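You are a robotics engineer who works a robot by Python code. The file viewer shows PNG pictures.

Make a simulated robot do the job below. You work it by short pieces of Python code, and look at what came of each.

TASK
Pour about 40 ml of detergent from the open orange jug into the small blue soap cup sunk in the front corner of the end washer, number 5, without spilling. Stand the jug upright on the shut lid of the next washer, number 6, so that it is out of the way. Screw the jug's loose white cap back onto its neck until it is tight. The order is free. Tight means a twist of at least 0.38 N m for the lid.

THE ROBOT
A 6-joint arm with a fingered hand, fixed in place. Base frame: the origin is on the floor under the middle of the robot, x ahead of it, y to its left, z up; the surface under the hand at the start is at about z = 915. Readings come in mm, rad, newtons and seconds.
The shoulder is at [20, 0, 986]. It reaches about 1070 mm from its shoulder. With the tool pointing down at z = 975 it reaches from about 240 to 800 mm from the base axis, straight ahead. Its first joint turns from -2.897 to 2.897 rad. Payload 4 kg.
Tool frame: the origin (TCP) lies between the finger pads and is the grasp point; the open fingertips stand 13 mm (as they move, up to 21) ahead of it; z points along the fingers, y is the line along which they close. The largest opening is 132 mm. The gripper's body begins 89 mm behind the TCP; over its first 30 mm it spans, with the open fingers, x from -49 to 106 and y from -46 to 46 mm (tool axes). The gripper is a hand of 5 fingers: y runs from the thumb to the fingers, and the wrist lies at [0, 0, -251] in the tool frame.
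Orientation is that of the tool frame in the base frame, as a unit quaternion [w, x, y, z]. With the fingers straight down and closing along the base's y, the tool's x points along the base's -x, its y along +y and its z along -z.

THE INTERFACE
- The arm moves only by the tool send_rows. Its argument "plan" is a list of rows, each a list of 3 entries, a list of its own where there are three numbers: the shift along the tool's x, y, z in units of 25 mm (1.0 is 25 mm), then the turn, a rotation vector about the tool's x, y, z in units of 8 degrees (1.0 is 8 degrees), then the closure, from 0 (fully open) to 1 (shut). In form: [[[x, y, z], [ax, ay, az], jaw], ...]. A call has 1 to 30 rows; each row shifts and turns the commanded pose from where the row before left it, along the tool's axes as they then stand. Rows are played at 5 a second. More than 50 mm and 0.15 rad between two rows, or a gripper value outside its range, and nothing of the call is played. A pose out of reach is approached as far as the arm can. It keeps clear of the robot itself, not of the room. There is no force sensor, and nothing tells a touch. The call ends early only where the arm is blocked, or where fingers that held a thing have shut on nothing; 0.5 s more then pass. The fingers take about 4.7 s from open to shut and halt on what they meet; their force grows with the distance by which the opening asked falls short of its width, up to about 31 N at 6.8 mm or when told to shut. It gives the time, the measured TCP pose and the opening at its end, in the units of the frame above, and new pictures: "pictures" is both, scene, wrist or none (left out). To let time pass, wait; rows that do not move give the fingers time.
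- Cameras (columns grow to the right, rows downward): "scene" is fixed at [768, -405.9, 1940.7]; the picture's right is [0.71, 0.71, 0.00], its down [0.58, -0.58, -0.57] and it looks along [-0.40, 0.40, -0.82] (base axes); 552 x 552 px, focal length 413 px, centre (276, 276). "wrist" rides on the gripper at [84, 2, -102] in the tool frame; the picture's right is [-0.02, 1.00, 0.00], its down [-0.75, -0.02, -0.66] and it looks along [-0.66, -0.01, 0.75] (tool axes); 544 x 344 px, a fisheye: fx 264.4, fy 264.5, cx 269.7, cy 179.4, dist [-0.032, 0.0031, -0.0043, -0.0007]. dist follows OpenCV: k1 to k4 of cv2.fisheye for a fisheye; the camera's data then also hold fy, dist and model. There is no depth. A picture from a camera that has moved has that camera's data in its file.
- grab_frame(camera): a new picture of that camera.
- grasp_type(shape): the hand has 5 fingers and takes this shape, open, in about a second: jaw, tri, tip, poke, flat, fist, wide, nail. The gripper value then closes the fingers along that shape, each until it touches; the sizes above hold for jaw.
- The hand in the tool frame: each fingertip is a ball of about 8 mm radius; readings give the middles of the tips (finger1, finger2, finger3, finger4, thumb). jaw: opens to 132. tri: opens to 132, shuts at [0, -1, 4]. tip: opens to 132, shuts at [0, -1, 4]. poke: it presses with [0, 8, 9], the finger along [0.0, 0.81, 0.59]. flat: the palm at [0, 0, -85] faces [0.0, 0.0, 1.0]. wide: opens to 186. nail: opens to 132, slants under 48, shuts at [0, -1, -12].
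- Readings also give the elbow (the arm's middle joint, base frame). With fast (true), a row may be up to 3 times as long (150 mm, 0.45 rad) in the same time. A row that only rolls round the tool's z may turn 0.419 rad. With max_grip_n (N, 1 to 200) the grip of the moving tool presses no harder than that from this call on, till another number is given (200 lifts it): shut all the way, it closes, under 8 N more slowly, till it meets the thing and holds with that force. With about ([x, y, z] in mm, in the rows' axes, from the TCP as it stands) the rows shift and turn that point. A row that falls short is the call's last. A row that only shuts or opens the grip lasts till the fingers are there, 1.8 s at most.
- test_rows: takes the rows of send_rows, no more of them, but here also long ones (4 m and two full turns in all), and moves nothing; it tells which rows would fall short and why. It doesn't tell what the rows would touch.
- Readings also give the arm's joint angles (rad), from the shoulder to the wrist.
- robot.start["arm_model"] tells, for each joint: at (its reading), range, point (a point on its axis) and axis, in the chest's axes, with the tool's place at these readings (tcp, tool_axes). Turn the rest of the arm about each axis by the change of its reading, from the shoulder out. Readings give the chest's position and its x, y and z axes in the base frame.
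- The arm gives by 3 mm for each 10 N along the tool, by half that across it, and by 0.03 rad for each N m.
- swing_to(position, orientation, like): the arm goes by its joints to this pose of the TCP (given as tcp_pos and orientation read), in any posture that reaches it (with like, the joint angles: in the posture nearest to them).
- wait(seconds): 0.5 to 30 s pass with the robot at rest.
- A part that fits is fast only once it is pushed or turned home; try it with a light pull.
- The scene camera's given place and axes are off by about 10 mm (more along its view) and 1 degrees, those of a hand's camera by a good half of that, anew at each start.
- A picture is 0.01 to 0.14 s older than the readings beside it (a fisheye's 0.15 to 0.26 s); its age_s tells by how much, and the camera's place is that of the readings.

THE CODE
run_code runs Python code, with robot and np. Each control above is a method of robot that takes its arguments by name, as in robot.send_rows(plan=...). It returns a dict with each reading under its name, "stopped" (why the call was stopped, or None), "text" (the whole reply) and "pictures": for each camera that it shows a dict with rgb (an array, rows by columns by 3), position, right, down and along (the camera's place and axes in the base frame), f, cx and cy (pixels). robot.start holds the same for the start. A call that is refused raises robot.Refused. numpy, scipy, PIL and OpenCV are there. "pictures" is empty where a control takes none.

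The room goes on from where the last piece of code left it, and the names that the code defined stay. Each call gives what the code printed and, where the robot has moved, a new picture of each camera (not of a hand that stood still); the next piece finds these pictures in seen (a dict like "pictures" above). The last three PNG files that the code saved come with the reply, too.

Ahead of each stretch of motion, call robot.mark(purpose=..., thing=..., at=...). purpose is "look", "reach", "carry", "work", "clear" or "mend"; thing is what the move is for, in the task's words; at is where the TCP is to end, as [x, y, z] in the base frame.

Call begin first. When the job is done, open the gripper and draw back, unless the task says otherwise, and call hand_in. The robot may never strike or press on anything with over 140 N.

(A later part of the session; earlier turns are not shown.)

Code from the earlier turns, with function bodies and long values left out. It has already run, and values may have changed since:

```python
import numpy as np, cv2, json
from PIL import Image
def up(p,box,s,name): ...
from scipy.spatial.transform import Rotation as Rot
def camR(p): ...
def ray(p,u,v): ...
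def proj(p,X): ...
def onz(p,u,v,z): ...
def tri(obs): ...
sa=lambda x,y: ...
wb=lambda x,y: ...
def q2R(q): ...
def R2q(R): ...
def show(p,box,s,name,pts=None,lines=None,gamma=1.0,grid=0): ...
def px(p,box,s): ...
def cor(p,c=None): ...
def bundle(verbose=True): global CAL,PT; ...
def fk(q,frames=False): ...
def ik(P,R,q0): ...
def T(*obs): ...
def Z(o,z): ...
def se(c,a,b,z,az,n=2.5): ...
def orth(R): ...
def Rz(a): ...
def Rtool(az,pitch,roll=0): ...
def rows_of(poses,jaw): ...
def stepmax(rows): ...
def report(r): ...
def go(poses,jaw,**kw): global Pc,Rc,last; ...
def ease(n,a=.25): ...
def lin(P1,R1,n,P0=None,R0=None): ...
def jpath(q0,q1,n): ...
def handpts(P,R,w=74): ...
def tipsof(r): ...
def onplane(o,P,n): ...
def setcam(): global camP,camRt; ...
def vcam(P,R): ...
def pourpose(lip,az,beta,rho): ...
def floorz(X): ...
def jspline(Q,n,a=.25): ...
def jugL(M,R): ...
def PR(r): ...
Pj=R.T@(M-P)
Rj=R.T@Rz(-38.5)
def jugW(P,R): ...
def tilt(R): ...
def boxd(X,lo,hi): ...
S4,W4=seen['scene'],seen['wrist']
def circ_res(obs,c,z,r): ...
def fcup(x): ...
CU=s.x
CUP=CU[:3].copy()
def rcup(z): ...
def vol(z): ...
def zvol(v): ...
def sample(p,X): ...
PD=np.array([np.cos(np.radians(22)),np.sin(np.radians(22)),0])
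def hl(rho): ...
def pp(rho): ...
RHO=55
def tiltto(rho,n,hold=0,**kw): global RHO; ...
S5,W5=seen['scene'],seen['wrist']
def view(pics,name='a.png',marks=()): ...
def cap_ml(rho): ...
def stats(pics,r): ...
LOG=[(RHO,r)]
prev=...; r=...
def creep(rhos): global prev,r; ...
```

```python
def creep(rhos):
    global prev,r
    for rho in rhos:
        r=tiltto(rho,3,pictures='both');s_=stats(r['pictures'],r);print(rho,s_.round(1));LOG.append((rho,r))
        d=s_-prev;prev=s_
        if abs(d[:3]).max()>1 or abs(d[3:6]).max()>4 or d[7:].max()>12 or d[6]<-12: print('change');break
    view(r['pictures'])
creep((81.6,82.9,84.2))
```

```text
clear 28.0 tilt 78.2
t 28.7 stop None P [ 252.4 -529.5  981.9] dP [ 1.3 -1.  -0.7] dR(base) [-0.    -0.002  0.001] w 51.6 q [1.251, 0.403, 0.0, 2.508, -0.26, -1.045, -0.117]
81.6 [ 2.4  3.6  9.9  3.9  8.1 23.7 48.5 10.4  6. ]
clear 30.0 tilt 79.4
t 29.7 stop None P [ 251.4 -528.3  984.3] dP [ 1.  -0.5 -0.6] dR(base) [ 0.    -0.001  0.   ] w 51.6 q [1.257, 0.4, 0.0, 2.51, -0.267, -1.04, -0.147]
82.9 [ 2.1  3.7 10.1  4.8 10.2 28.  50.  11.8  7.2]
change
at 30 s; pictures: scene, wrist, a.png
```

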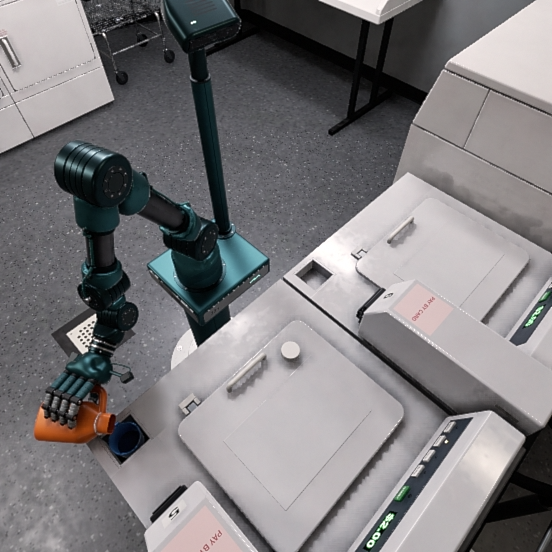

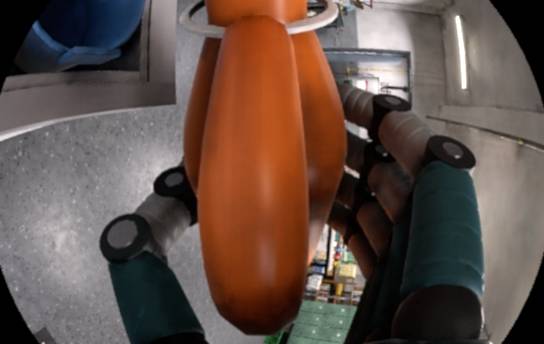

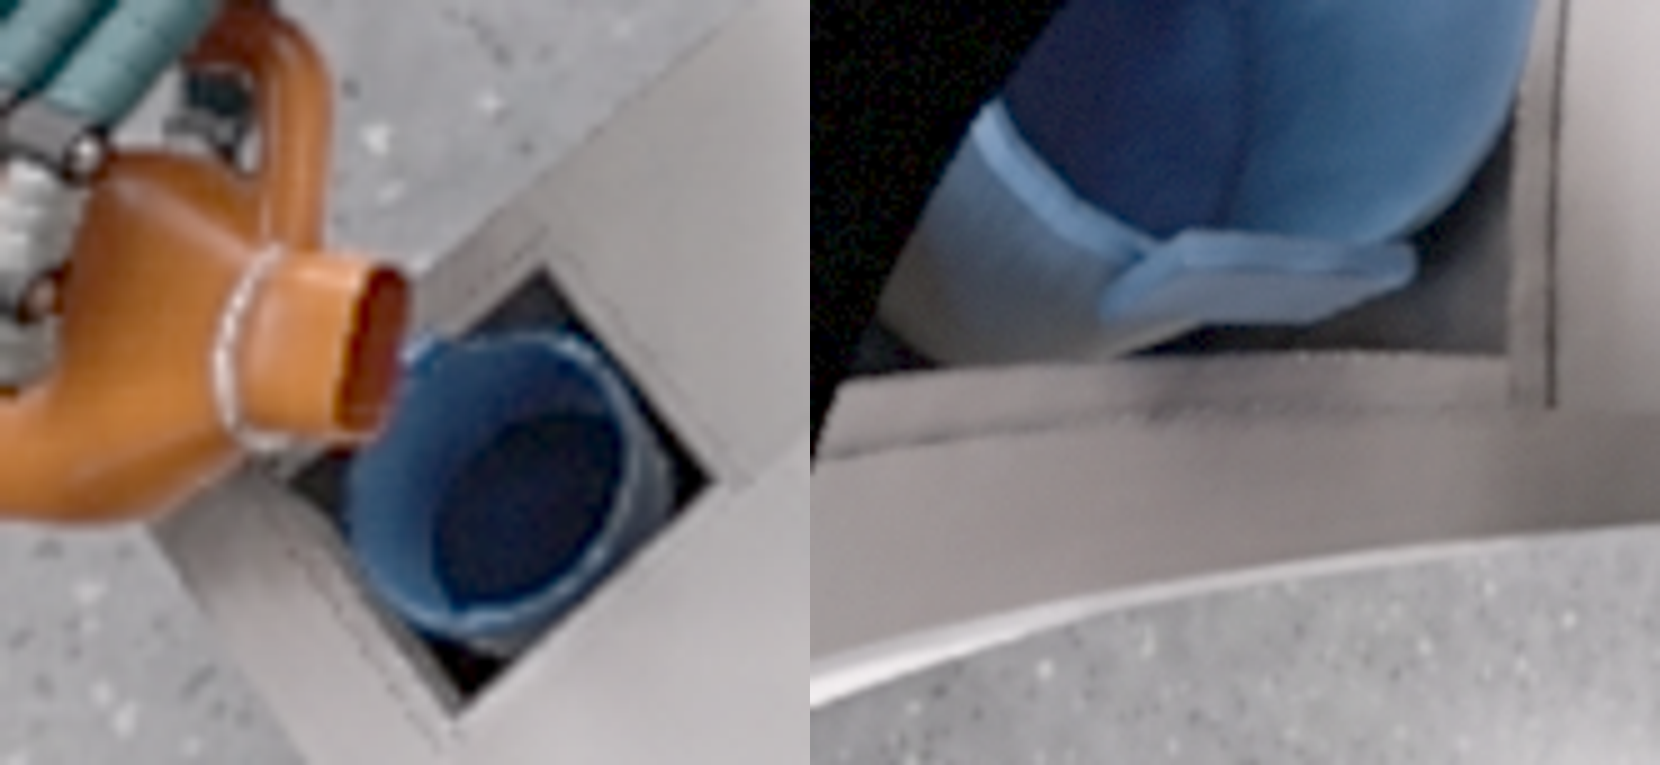

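```python
def unwrap(p,a0=150,a1=330,zs=None):
    zs=np.arange(922,862,-.25) if zs is None else zs
    A,Zs=np.meshgrid(np.radians(np.arange(a0,a1,.5)),zs);rr=rcup(Zs)
    return sample(p,np.stack([CU[0]+rr*np.cos(A),CU[1]+rr*np.sin(A),Zs],2))
def unview(ps,name='b.png',gam=.5):
    ims=[]
    for p in ps:
        im=(255*(unwrap(p)/255.)**gam).astype(np.uint8);im=cv2.resize(im,None,fx=1.5,fy=1.5)
        for v in(0,10,20,30,40,50,60):
            y=int(round((922-zvol(v))*6))
            for x in(30,180,330,510): cv2.line(im,(x,y),(x+8,y),(255,255,0),1)
            cv2.putText(im,str(v),(2,y+4),0,.45,(255,255,0))
        ims.append(im)
    while len(ims)%3 and len(ims)>3: ims.append(ims[0]*0)
    Image.fromarray(np.vstack([np.hstack(ims[i:i+3]) for i in range(0,len(ims),3)])).save(name)
unview([W4,W5,LOG[3][1]['pictures']['wrist'],seen['wrist'],S4,seen['scene']])
```

```text
at 30 s; pictures: b.png
```

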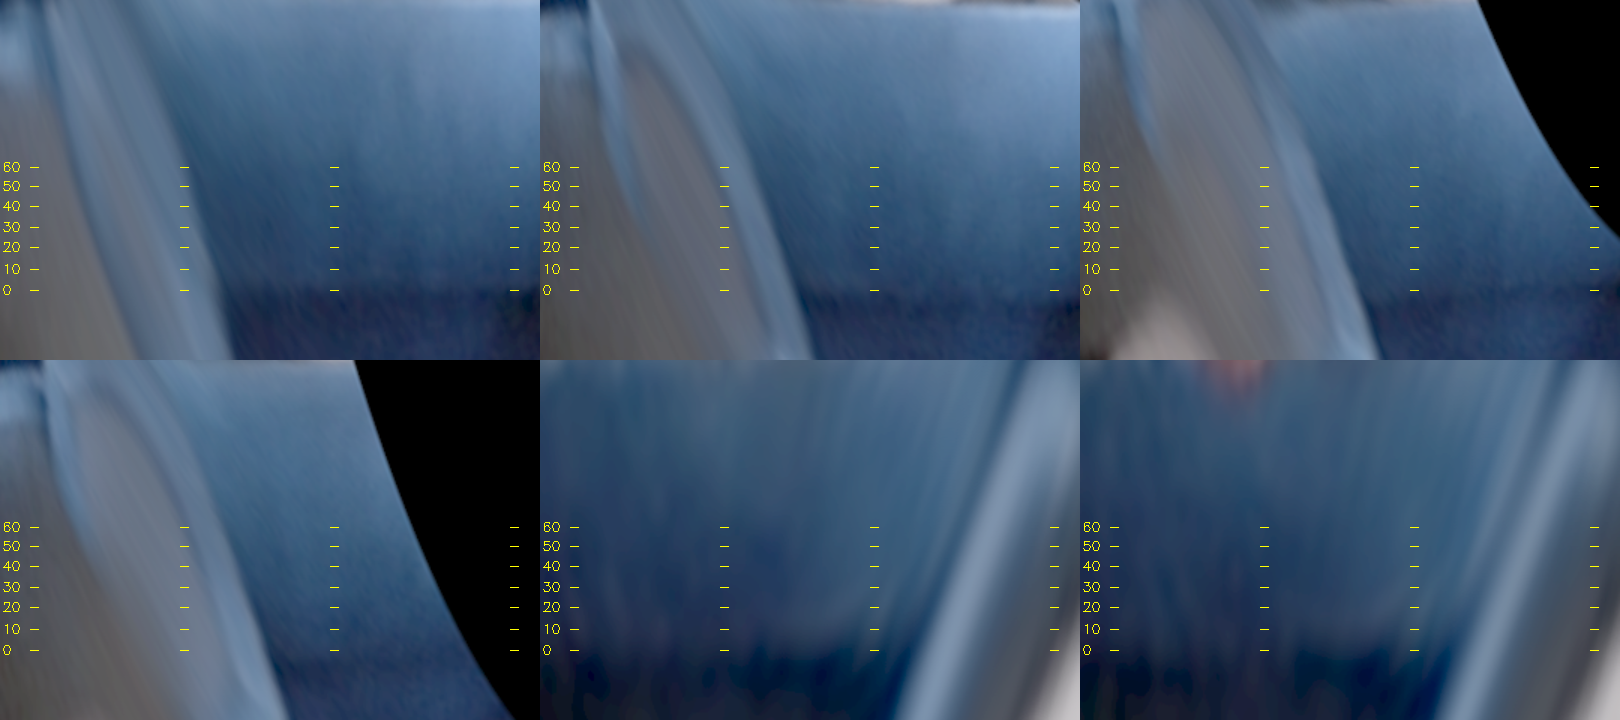

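```python
def creep(rhos):
    global prev,r
    for rho in rhos:
        r=tiltto(rho,3,pictures='both');s_=stats(r['pictures'],r);print(rho,s_.round(1));LOG.append((rho,r))
        d=s_-prev;prev=s_
        if abs(d[:3]).max()>1 or abs(d[3:6]).max()>7 or d[7:].max()>12 or d[6]<-12: print('change');break
    view(r['pictures'])
creep((84.2,85.5,86.8))
```

```text
clear 32.0 tilt 80.6
t 30.8 stop None P [ 250.8 -527.5  985.7] dP [-0.   0.8 -1.5] dR(base) [-0.003 -0.003 -0.003] w 51.6 q [1.251, 0.393, 0.0, 2.51, -0.255, -1.038, -0.154]
84.2 [ 2.3  3.8  9.9  3.5  7.3 22.5 53.8 15.2  9. ]
clear 34.0 tilt 81.8
t 31.8 stop None P [ 252.2 -527.8  989.2] dP [ 0.9  1.  -0.3] dR(base) [0.001 0.    0.003] w 51.6 q [1.246, 0.382, 0.0, 2.508, -0.243, -1.025, -0.168]
85.5 [ 2.3  3.6  9.4  4.1  8.6 24.8 53.8 14.8  8.6]
clear 36.0 tilt 83.0
t 32.7 stop None P [ 252.7 -528.2  992.3] dP [0.9 1.1 0.5] dR(base) [-0.    -0.008  0.004] w 51.6 q [1.257, 0.382, 0.0, 2.506, -0.267, -1.021, -0.208]
86.8 [ 2.3  3.8  9.4  4.   9.  25.8 47.5 13.6 10.9]
at 33 s; pictures: scene, wrist, a.png
```

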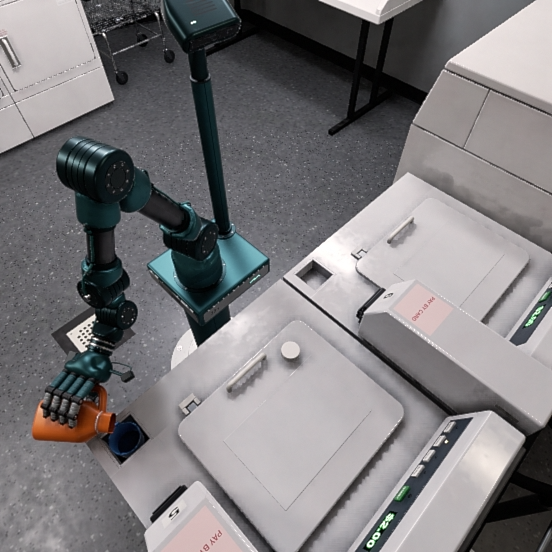

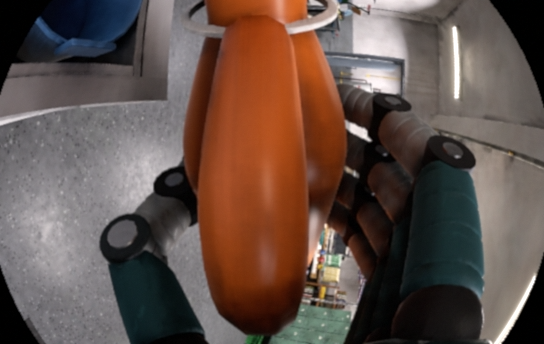

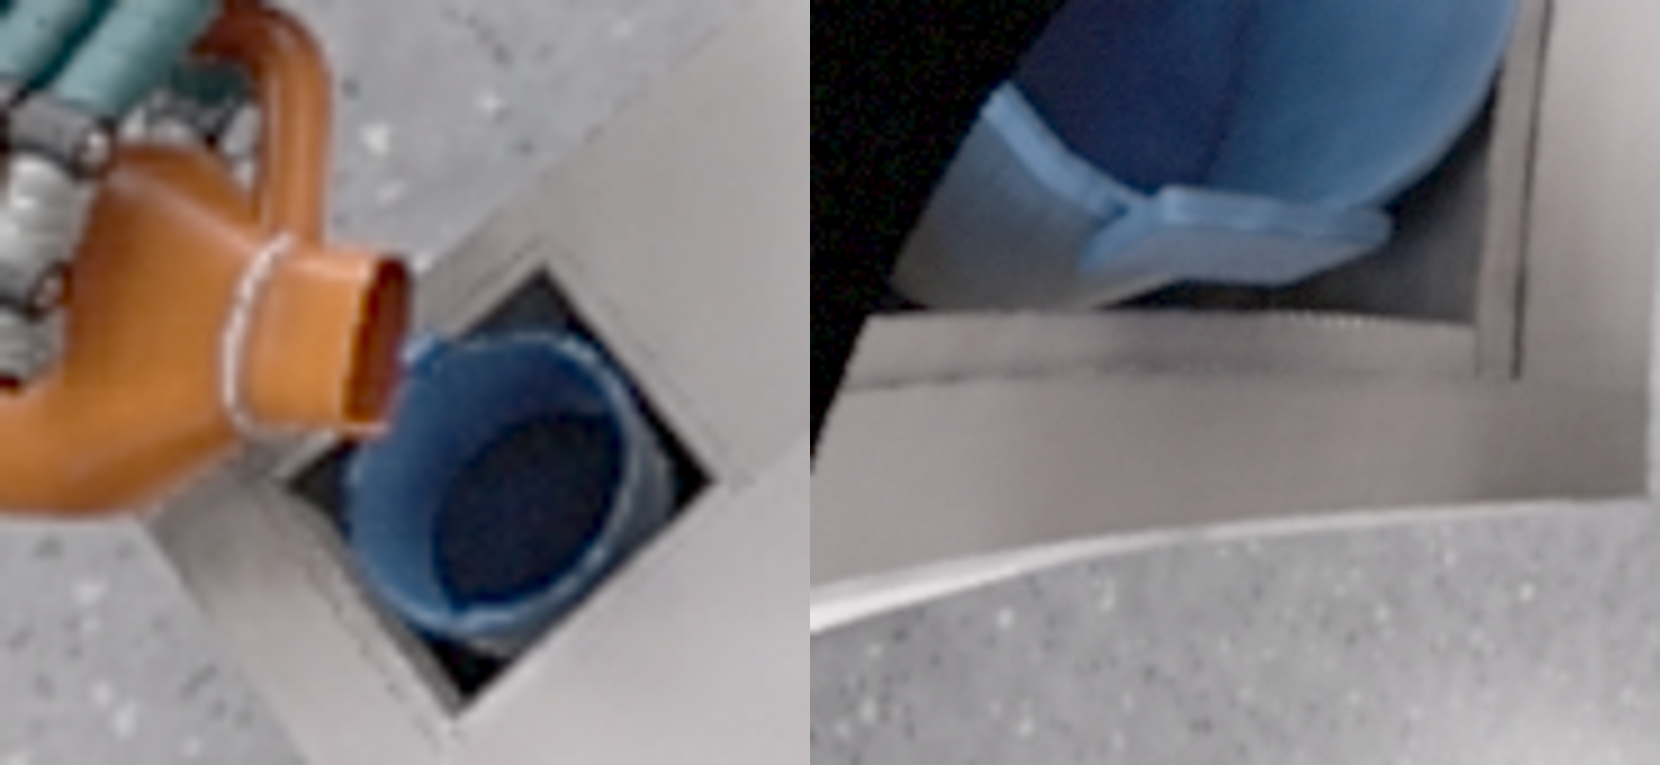

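```python
creep((88.1,89.4))
```

```text
clear 38.0 tilt 84.2
t 36.0 stop None P [ 252.  -529.3  993.4] dP [-0.3  0.5 -0.8] dR(base) [-0.    -0.005 -0.001] w 51.6 q [1.239, 0.372, 0.0, 2.499, -0.222, -1.011, -0.183]
88.1 [ 2.   3.6  9.2  4.6  9.9 27.3 54.  14.   6.9]
clear 39.0 tilt 85.4
t 37.5 stop None P [ 252.2 -530.6  997.5] dP [-0.7 -0.4  1. ] dR(base) [ 0.002  0.001 -0.002] w 51.6 q [1.239, 0.365, 0.0, 2.496, -0.218, -0.997, -0.204]
89.4 [ 2.2  3.5  9.2  4.3  9.5 26.8 52.  13.   4. ]
at 38 s; pictures: scene, wrist, a.png
```

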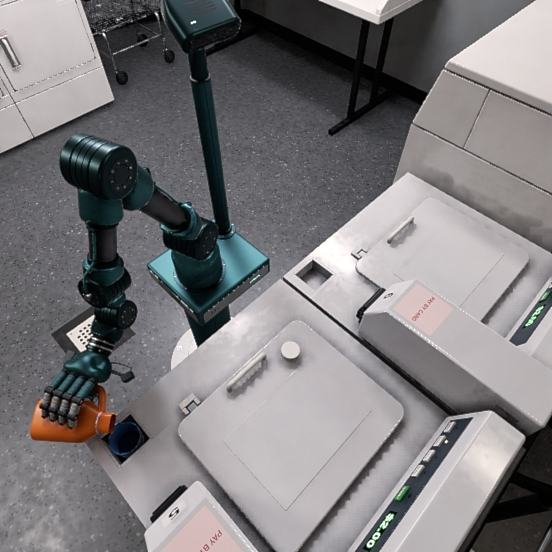

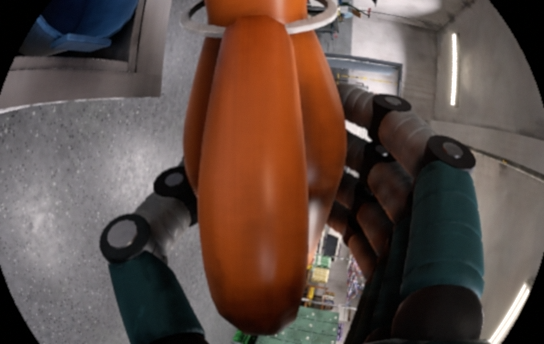

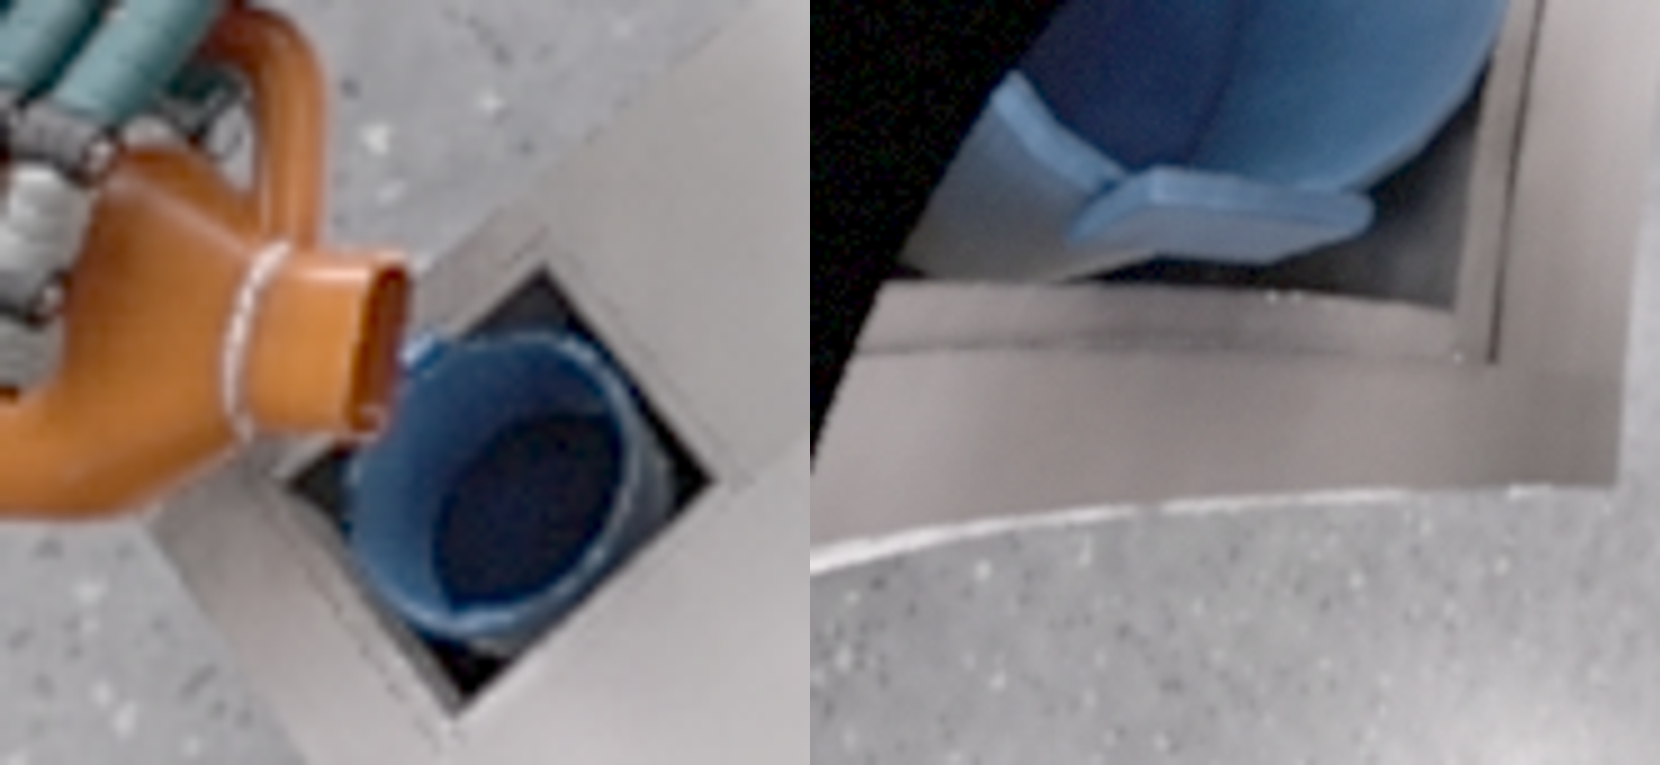

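```python
g1=robot.grab_frame(camera='scene');print(g1['text'])
Sn=g1['pictures']['scene'];So=LOG[-5][1]['pictures']['scene']
d=np.clip(128+4*(Sn['rgb'].astype(float)-So['rgb']),0,255).astype(np.uint8)
up(d,(0,280,260,500),5,'a.png')
show(seen['wrist'],(0,0,272,344),4,'b.png',gamma=.7)
unview([LOG[-5][1]['pictures']['wrist'],seen['wrist'],Sn],'c.png')
```

```text
taken
at 40 s; pictures: a.png, b.png, c.png
```

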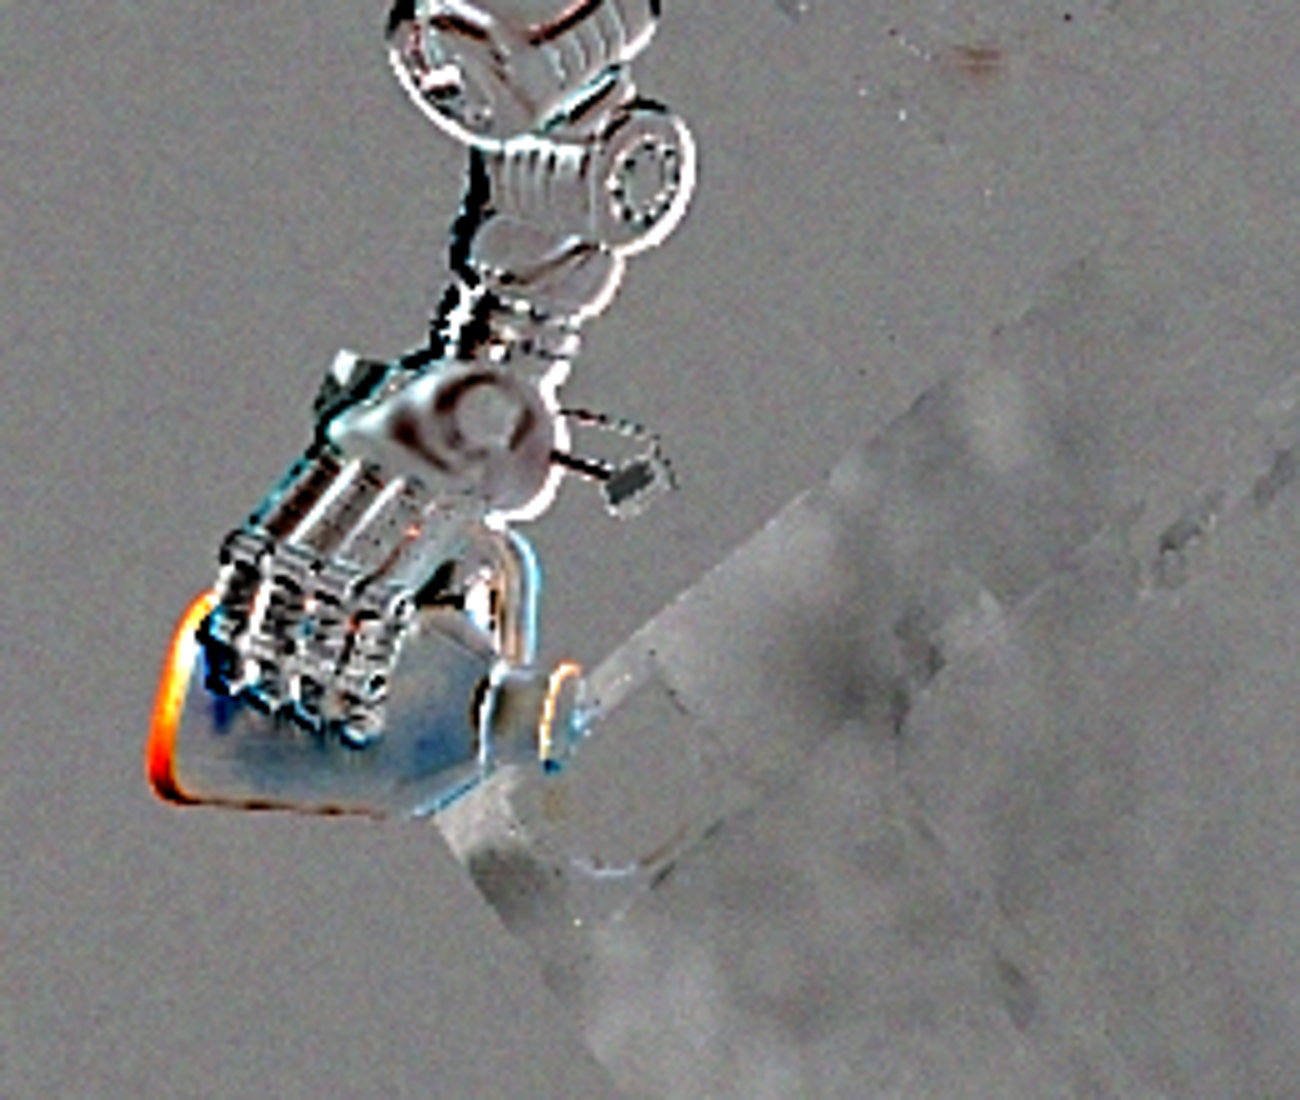

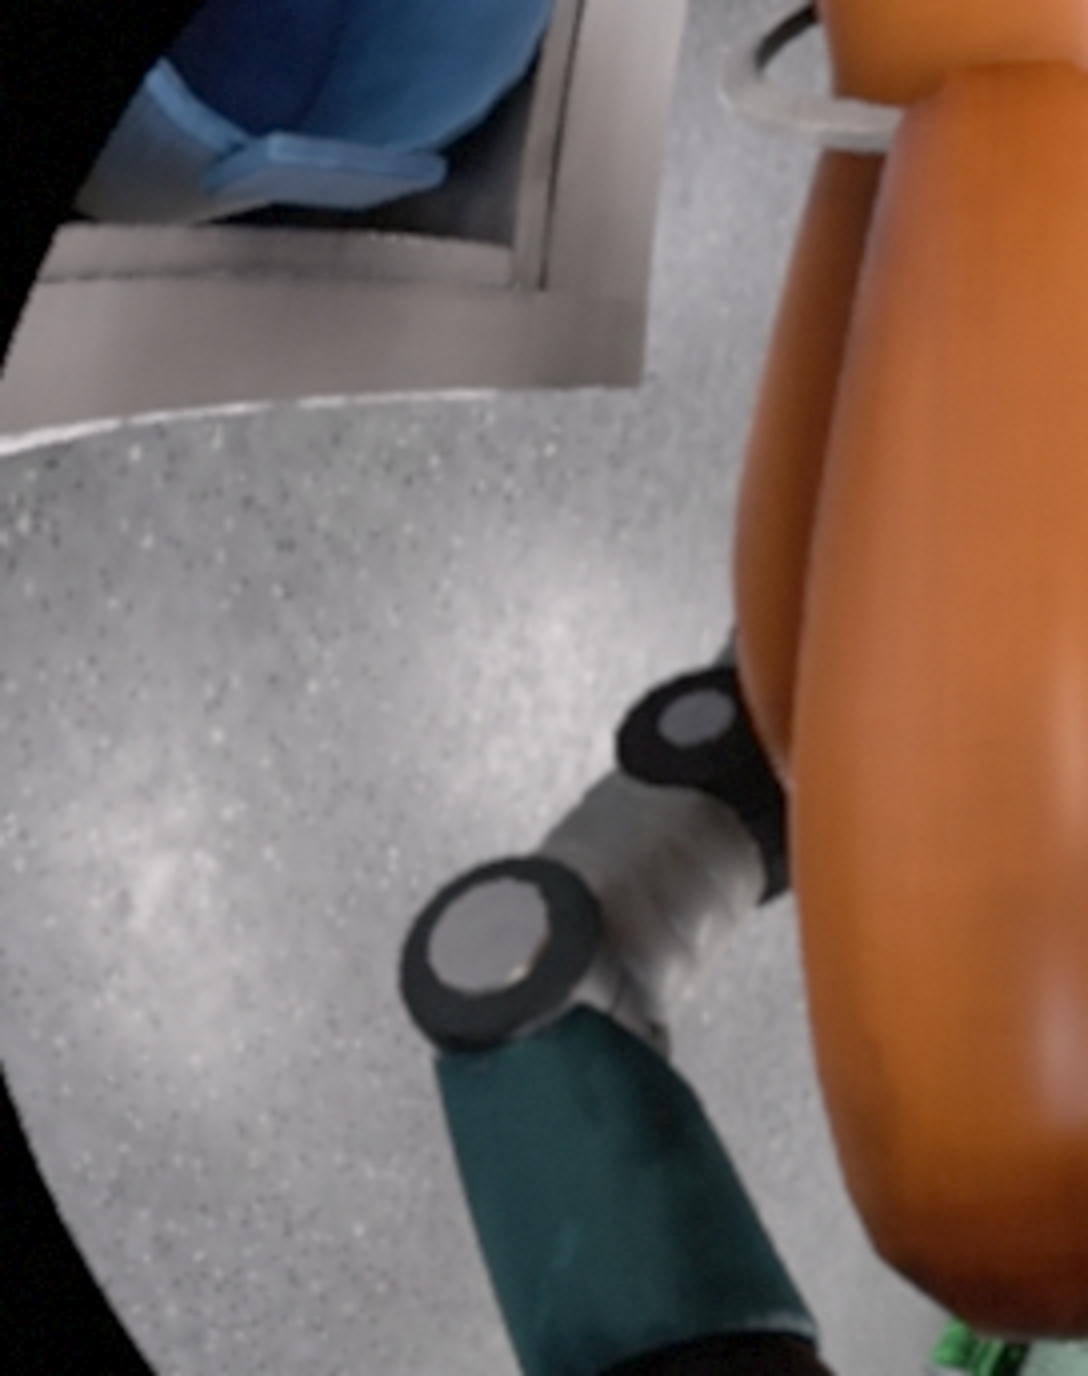

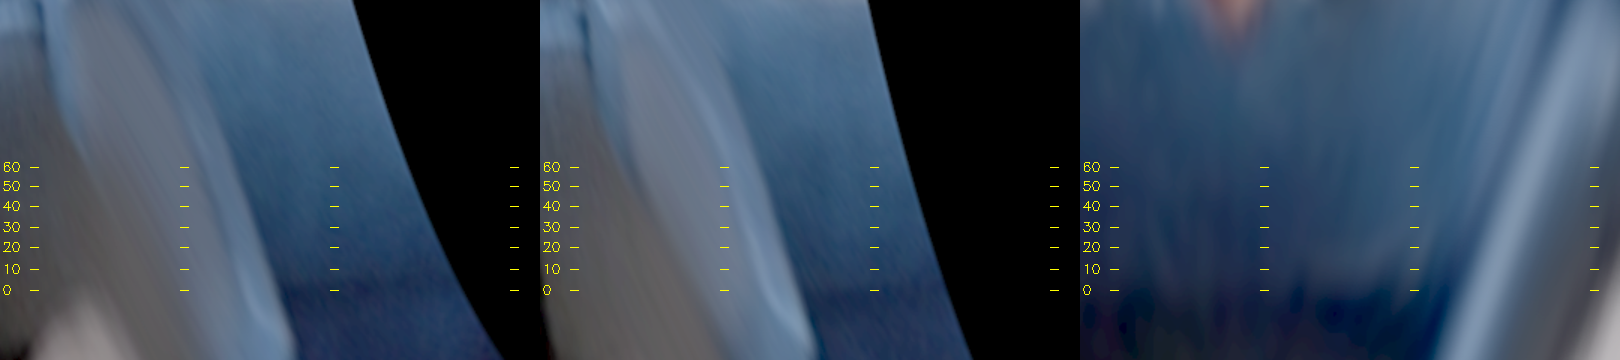

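```python
creep((90.5,))
```

```text
clear 41.0 tilt 86.5
t 41.1 stop None P [ 252.8 -531.   998.9] dP [-0.7 -0.4  0.5] dR(base) [-0.001 -0.005 -0.002] w 51.6 q [1.237, 0.365, 0.0, 2.491, -0.211, -0.998, -0.216]
90.5 [ 2.4  3.8  9.7  5.4 11.  28.7 50.  14.4  9.2]
at 42 s; pictures: scene, wrist, a.png
```

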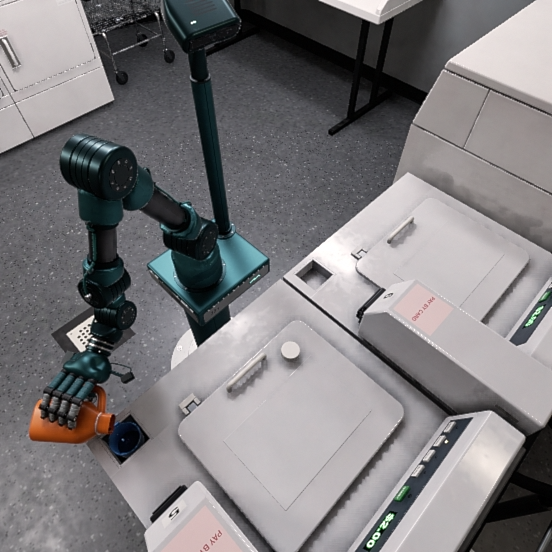

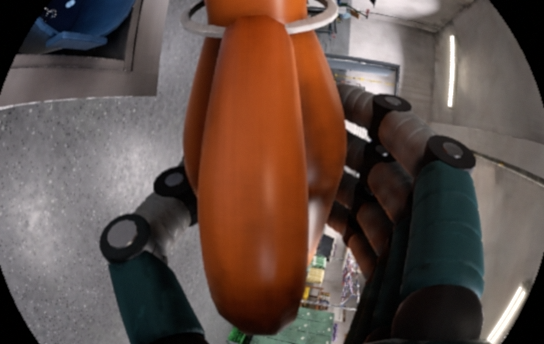

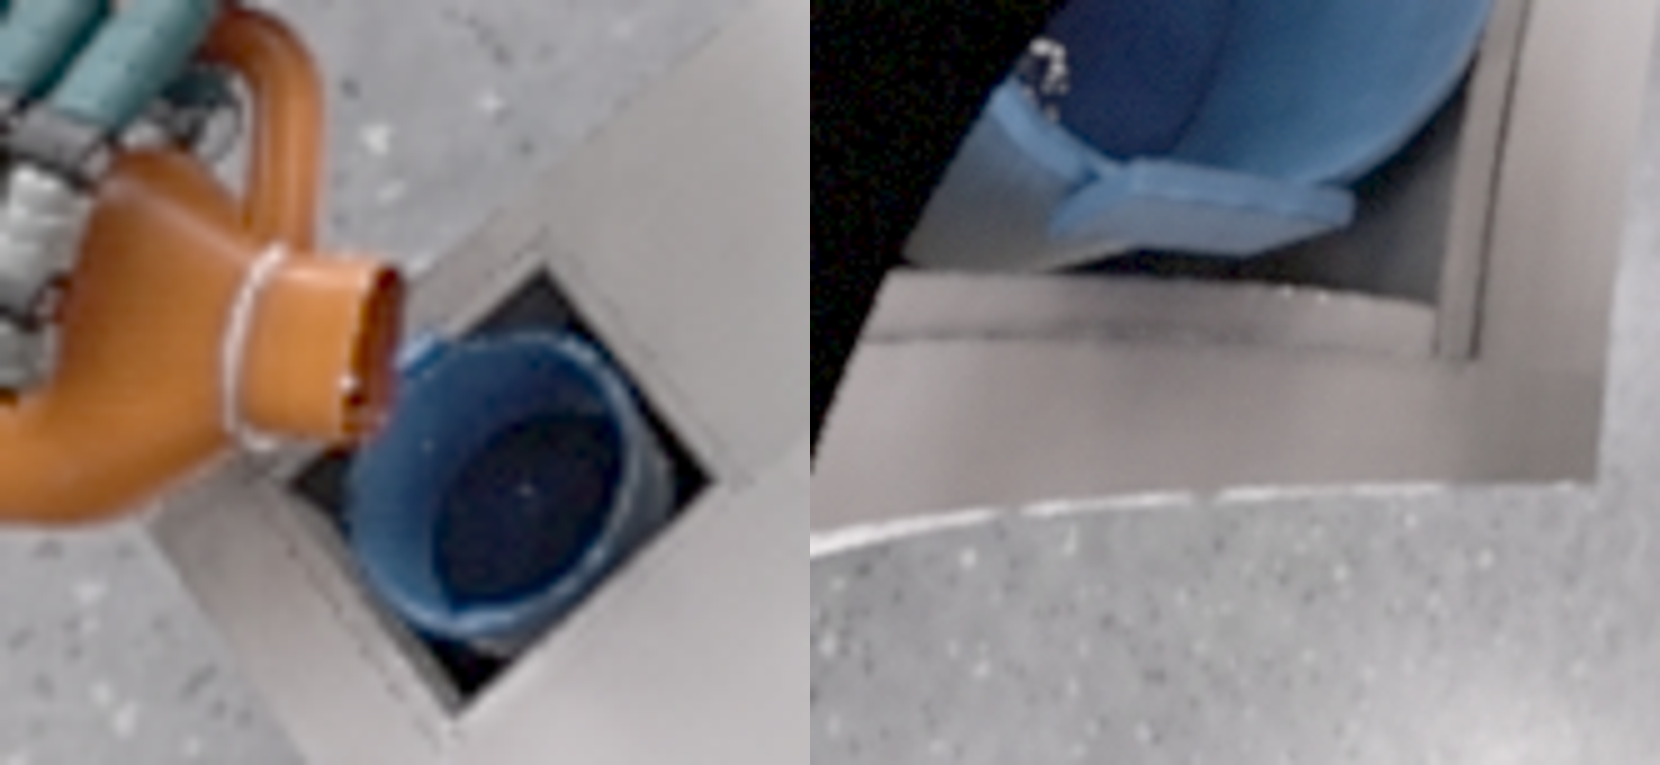

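```python
def snap():
    a=robot.grab_frame(camera='wrist');b=robot.grab_frame(camera='scene')
    return {'wrist':a['pictures']['wrist'],'scene':b['pictures']['scene']}
pA=dict(seen);pB=snap()
view(pB);unview([pA['wrist'],pB['wrist'],pB['scene']],'c.png')
```

```text
at 44 s; pictures: a.png, c.png
```

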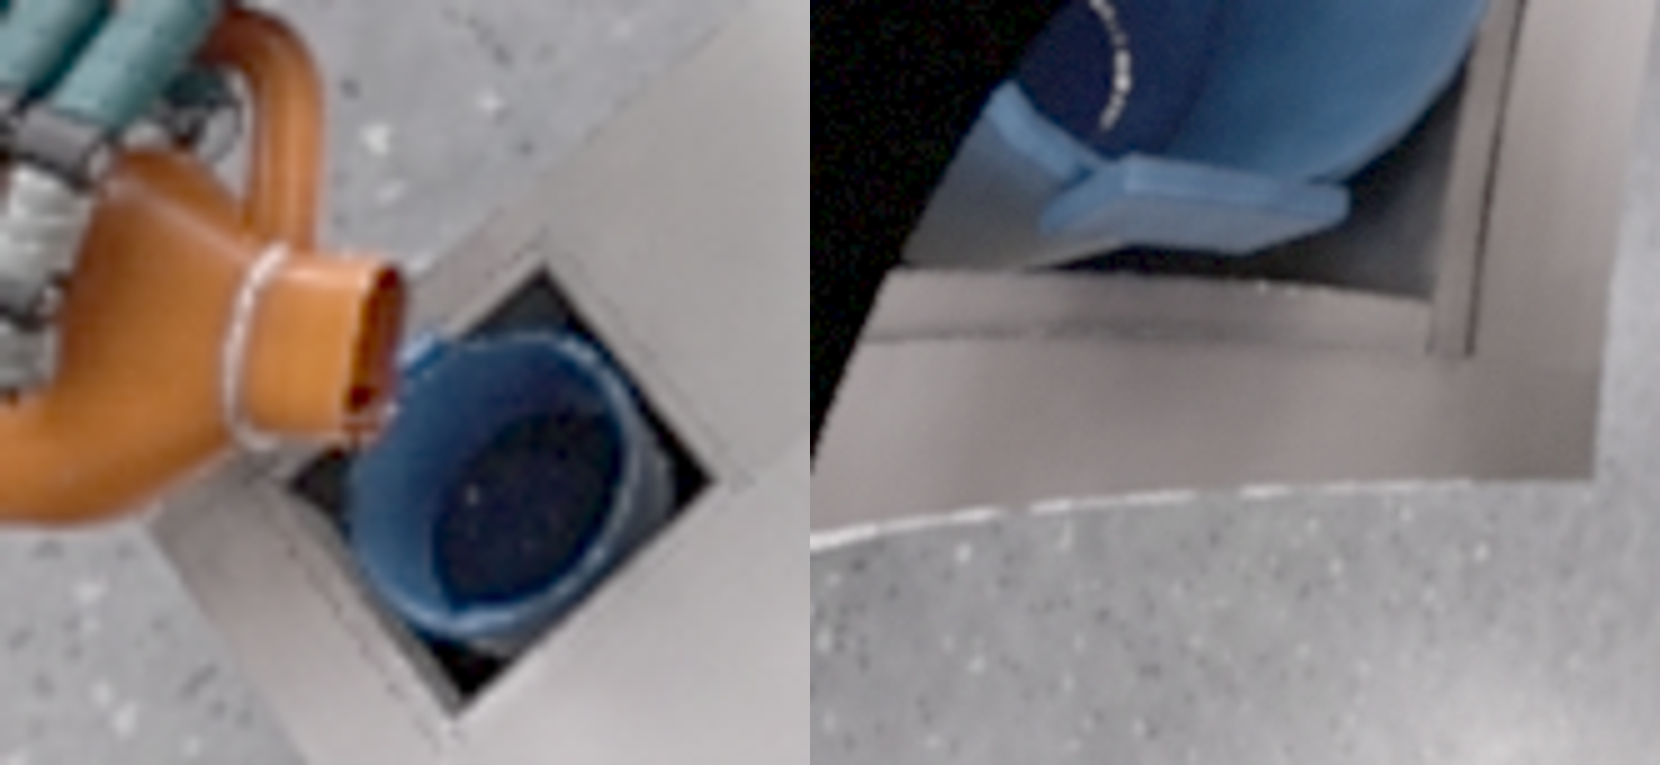

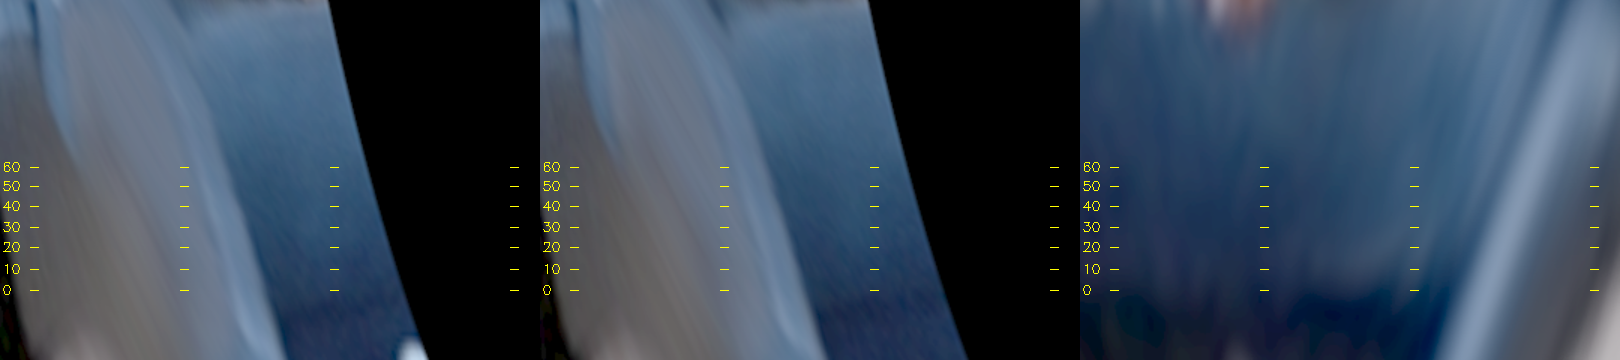

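```python
pC=snap();w=robot.wait(seconds=2);pD=snap();print(w['clock'])
view(pC,'a.png');view(pD,'b.png');unview([pC['wrist'],pD['wrist'],pD['scene']],'c.png')
```

```text
45.6
at 46 s; pictures: scene, wrist, a.png, b.png, c.png
```

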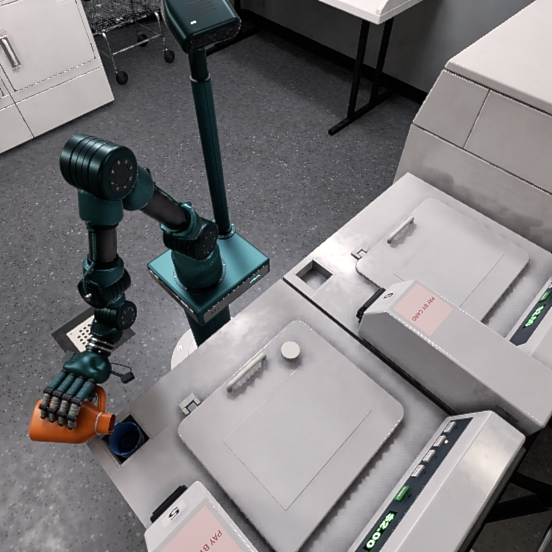

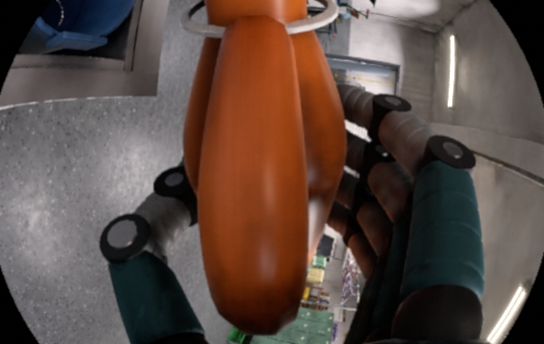

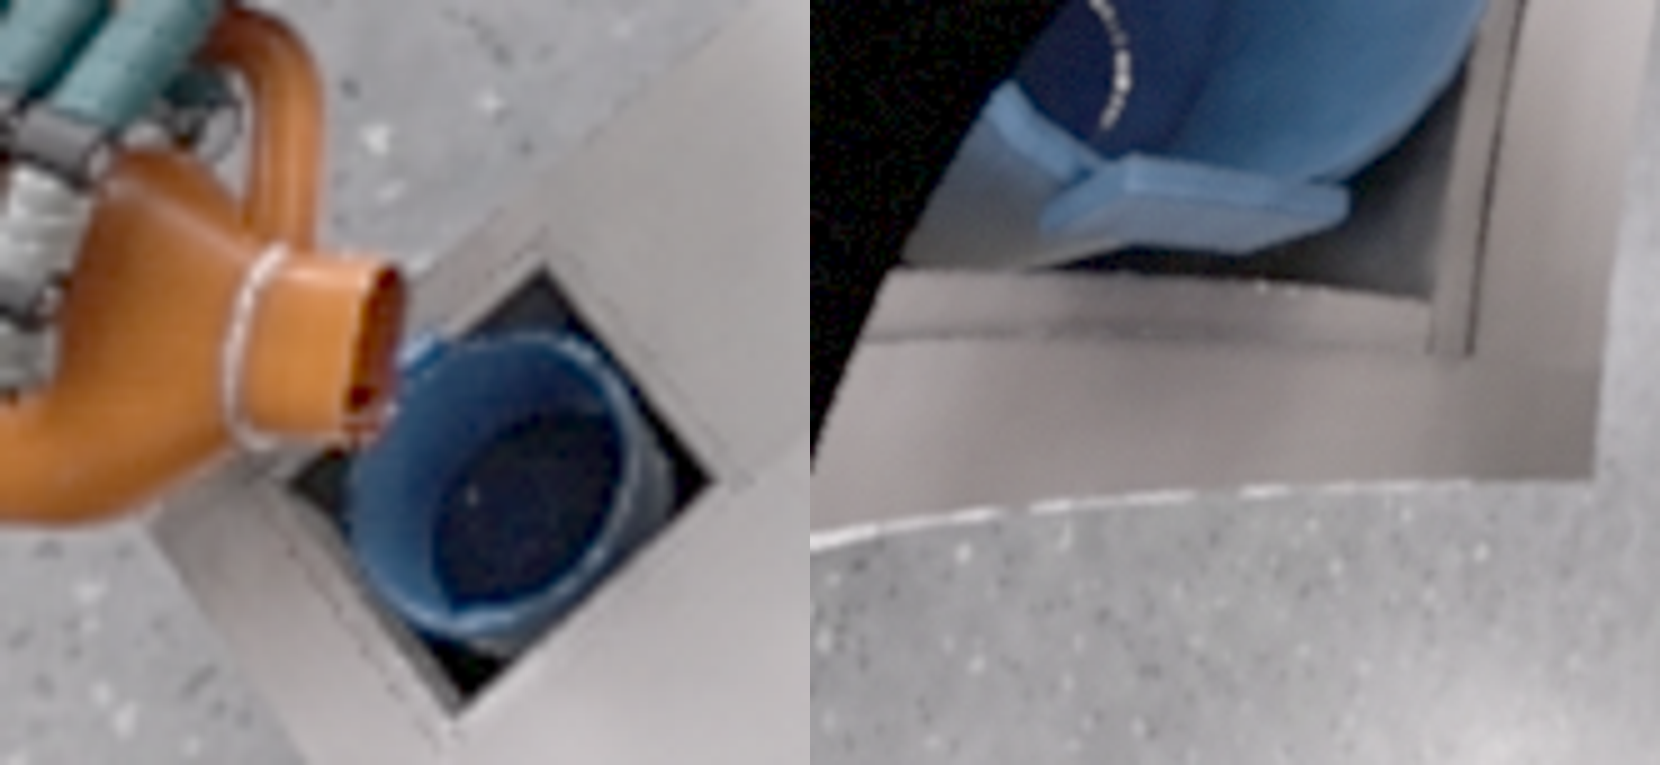

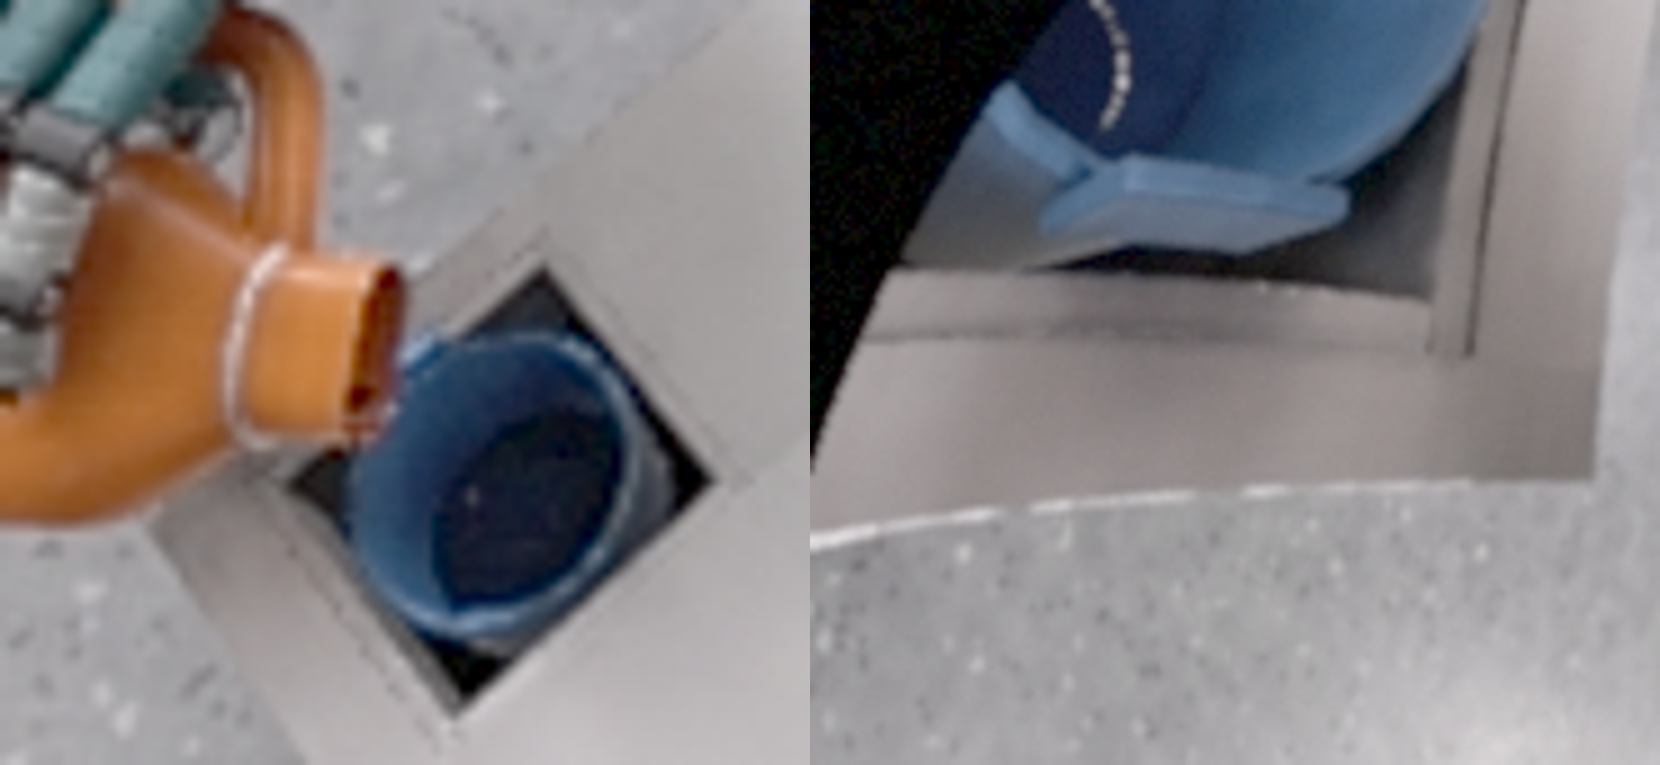

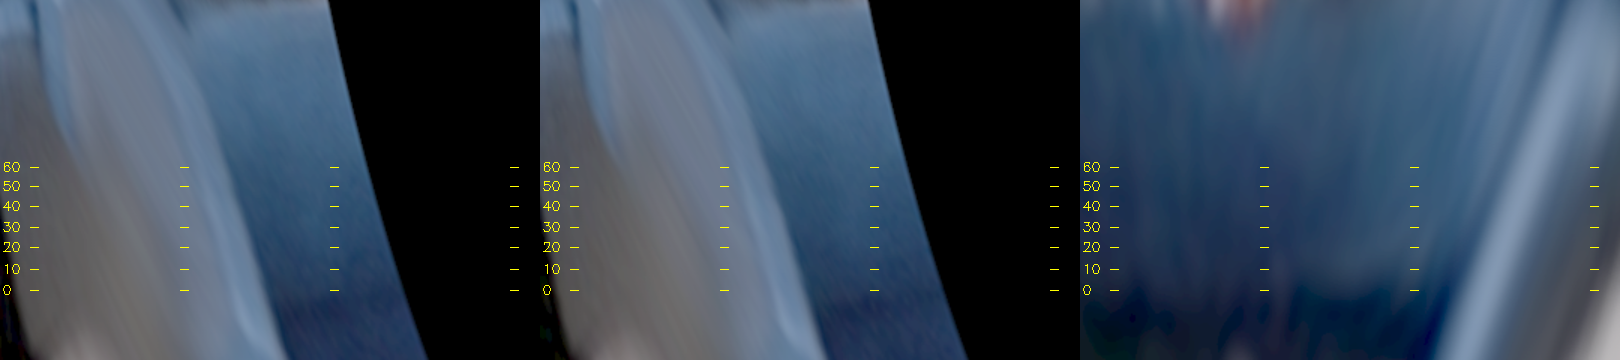

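```python
vs=lambda p:px(p['scene'],(70,385),9)
vw=lambda p:(lambda x,y:px(p['wrist'],(0,0),5)(x-810,y))
p1=LOG[-1][1]['pictures']
print('splash',Z(vs(p1)(525,490),CU[5])-CUP,Z(vw(p1)(1045,65),CU[5])-CUP)
for q in[(1098,3),(1118,40),(1123,75),(1108,123)]: print(Z(vw(pD)(*q),CU[5]+1)-CUP)
print(Z(vs(pD)(472,493),CU[5]+1)-CUP)
for rho,rr in LOG[-5:]: print(rho,tilt(PR(rr)[1]))
print(tilt(PR(w)[1]))
# far background registration gives the true turn between pictures
def relrot(a,b):
    A=cv2.cvtColor(a['rgb'],cv2.COLOR_RGB2GRAY);B=cv2.cvtColor(b['rgb'],cv2.COLOR_RGB2GRAY)
    B=np.clip(B*(A[:,330:].mean()/B[:,330:].mean()),0,255).astype(np.uint8)
    m=np.zeros_like(A);m[5:75,352:470]=255;m[255:340,322:352]=255;m[130:280,10:90]=255;m[80:300,495:530]=255;m[115:160,60:170]=255
    p=cv2.goodFeaturesToTrack(A,200,.002,5,mask=m);q,s,e=cv2.calcOpticalFlowPyrLK(A,B,p,None,winSize=(15,15),maxLevel=2)
    I=dict(a);I['right'],I['down'],I['along']=np.eye(3)
    u=np.array([ray(I,*x[0])[1] for x in p[s[:,0]==1]]);v=np.array([ray(I,*x[0])[1] for x in q[s[:,0]==1]]);wt=np.ones(len(u))
    for i in range(15):
        R_=Rot.align_vectors(u,v,wt)[0];e=np.linalg.norm(R_.apply(v)-u,axis=1);wt=1/(1+(e/.002)**2)
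    return camRt@R_.as_matrix()@camRt.T
Rref=PR(w)[1];Wref=pD['wrist']
vt=lambda W:tilt(Rref@relrot(Wref,W))
print([round(vt(rr['pictures']['wrist']),2) for _,rr in LOG[-3:]],vt(pA['wrist']),vt(pB['wrist']))
```

```text
splash [-10.646   0.789 -46.978] [ -5.633  -2.697 -46.978]
[  2.818  -7.61  -45.978]
[ -1.552 -12.3   -45.978]
[ -5.962 -14.431 -45.978]
[-12.315 -13.749 -45.978]
[-19.804  -9.658 -45.978]
85.5 81.7790964511605
86.8 82.67672105316522
88.1 84.0164527312701
89.4 85.39315017269186
90.5 86.30711938507095
86.30711938507095
[np.float64(83.76), np.float64(85.02), np.float64(86.05)] 86.3005137728021 86.3046362328461
at 46 s; pictures: none, as the robot has not moved
```

```python
def pp(rho): return pourpose(CUP-PD*np.interp(rho,[55,65,90.5,91.3],[0,6,6,1])+[0,0,hl(rho)],-64,16,rho)
r=tiltto(91.3,5,pictures='both');seq=[r['pictures']]
for i in range(2):
    w=robot.wait(seconds=1);seq.append(snap())
print(w['clock'],tilt(PR(w)[1]))
def strip(ps,name,box=(20,0,150,70),s=6,gam=.5):
    ims=[]
    for p in ps:
        show(p,box,s,'/tmp/w.bmp',gamma=gam);ims.append(np.array(Image.open('/tmp/w.bmp')))
    if len(ims)%2: ims.append(ims[0]*0)
    Image.fromarray(np.vstack([np.hstack(ims[i:i+2]) for i in range(0,len(ims),2)])).save(name)
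strip([pD['wrist']]+[p['wrist'] for p in seq],'b.png');view(seq[-1]);unview([p['wrist'] for p in seq],'c.png')
print([vt(p['wrist']) for p in seq])
```

```text
clear 42.0 tilt 87.2
t 46.7 stop None P [ 259.  -528.8 1000.3] dP [0.5 0.2 0.5] dR(base) [ 0.003 -0.005  0.003] w 51.6 q [1.213, 0.354, 0.0, 2.489, -0.175, -0.984, -0.192]
49.2 86.74462898395856
[np.float64(86.71567054865729), np.float64(86.67930798053305), np.float64(86.67689650648568)]
at 49 s; pictures: scene, wrist, b.png, a.png, c.png
```

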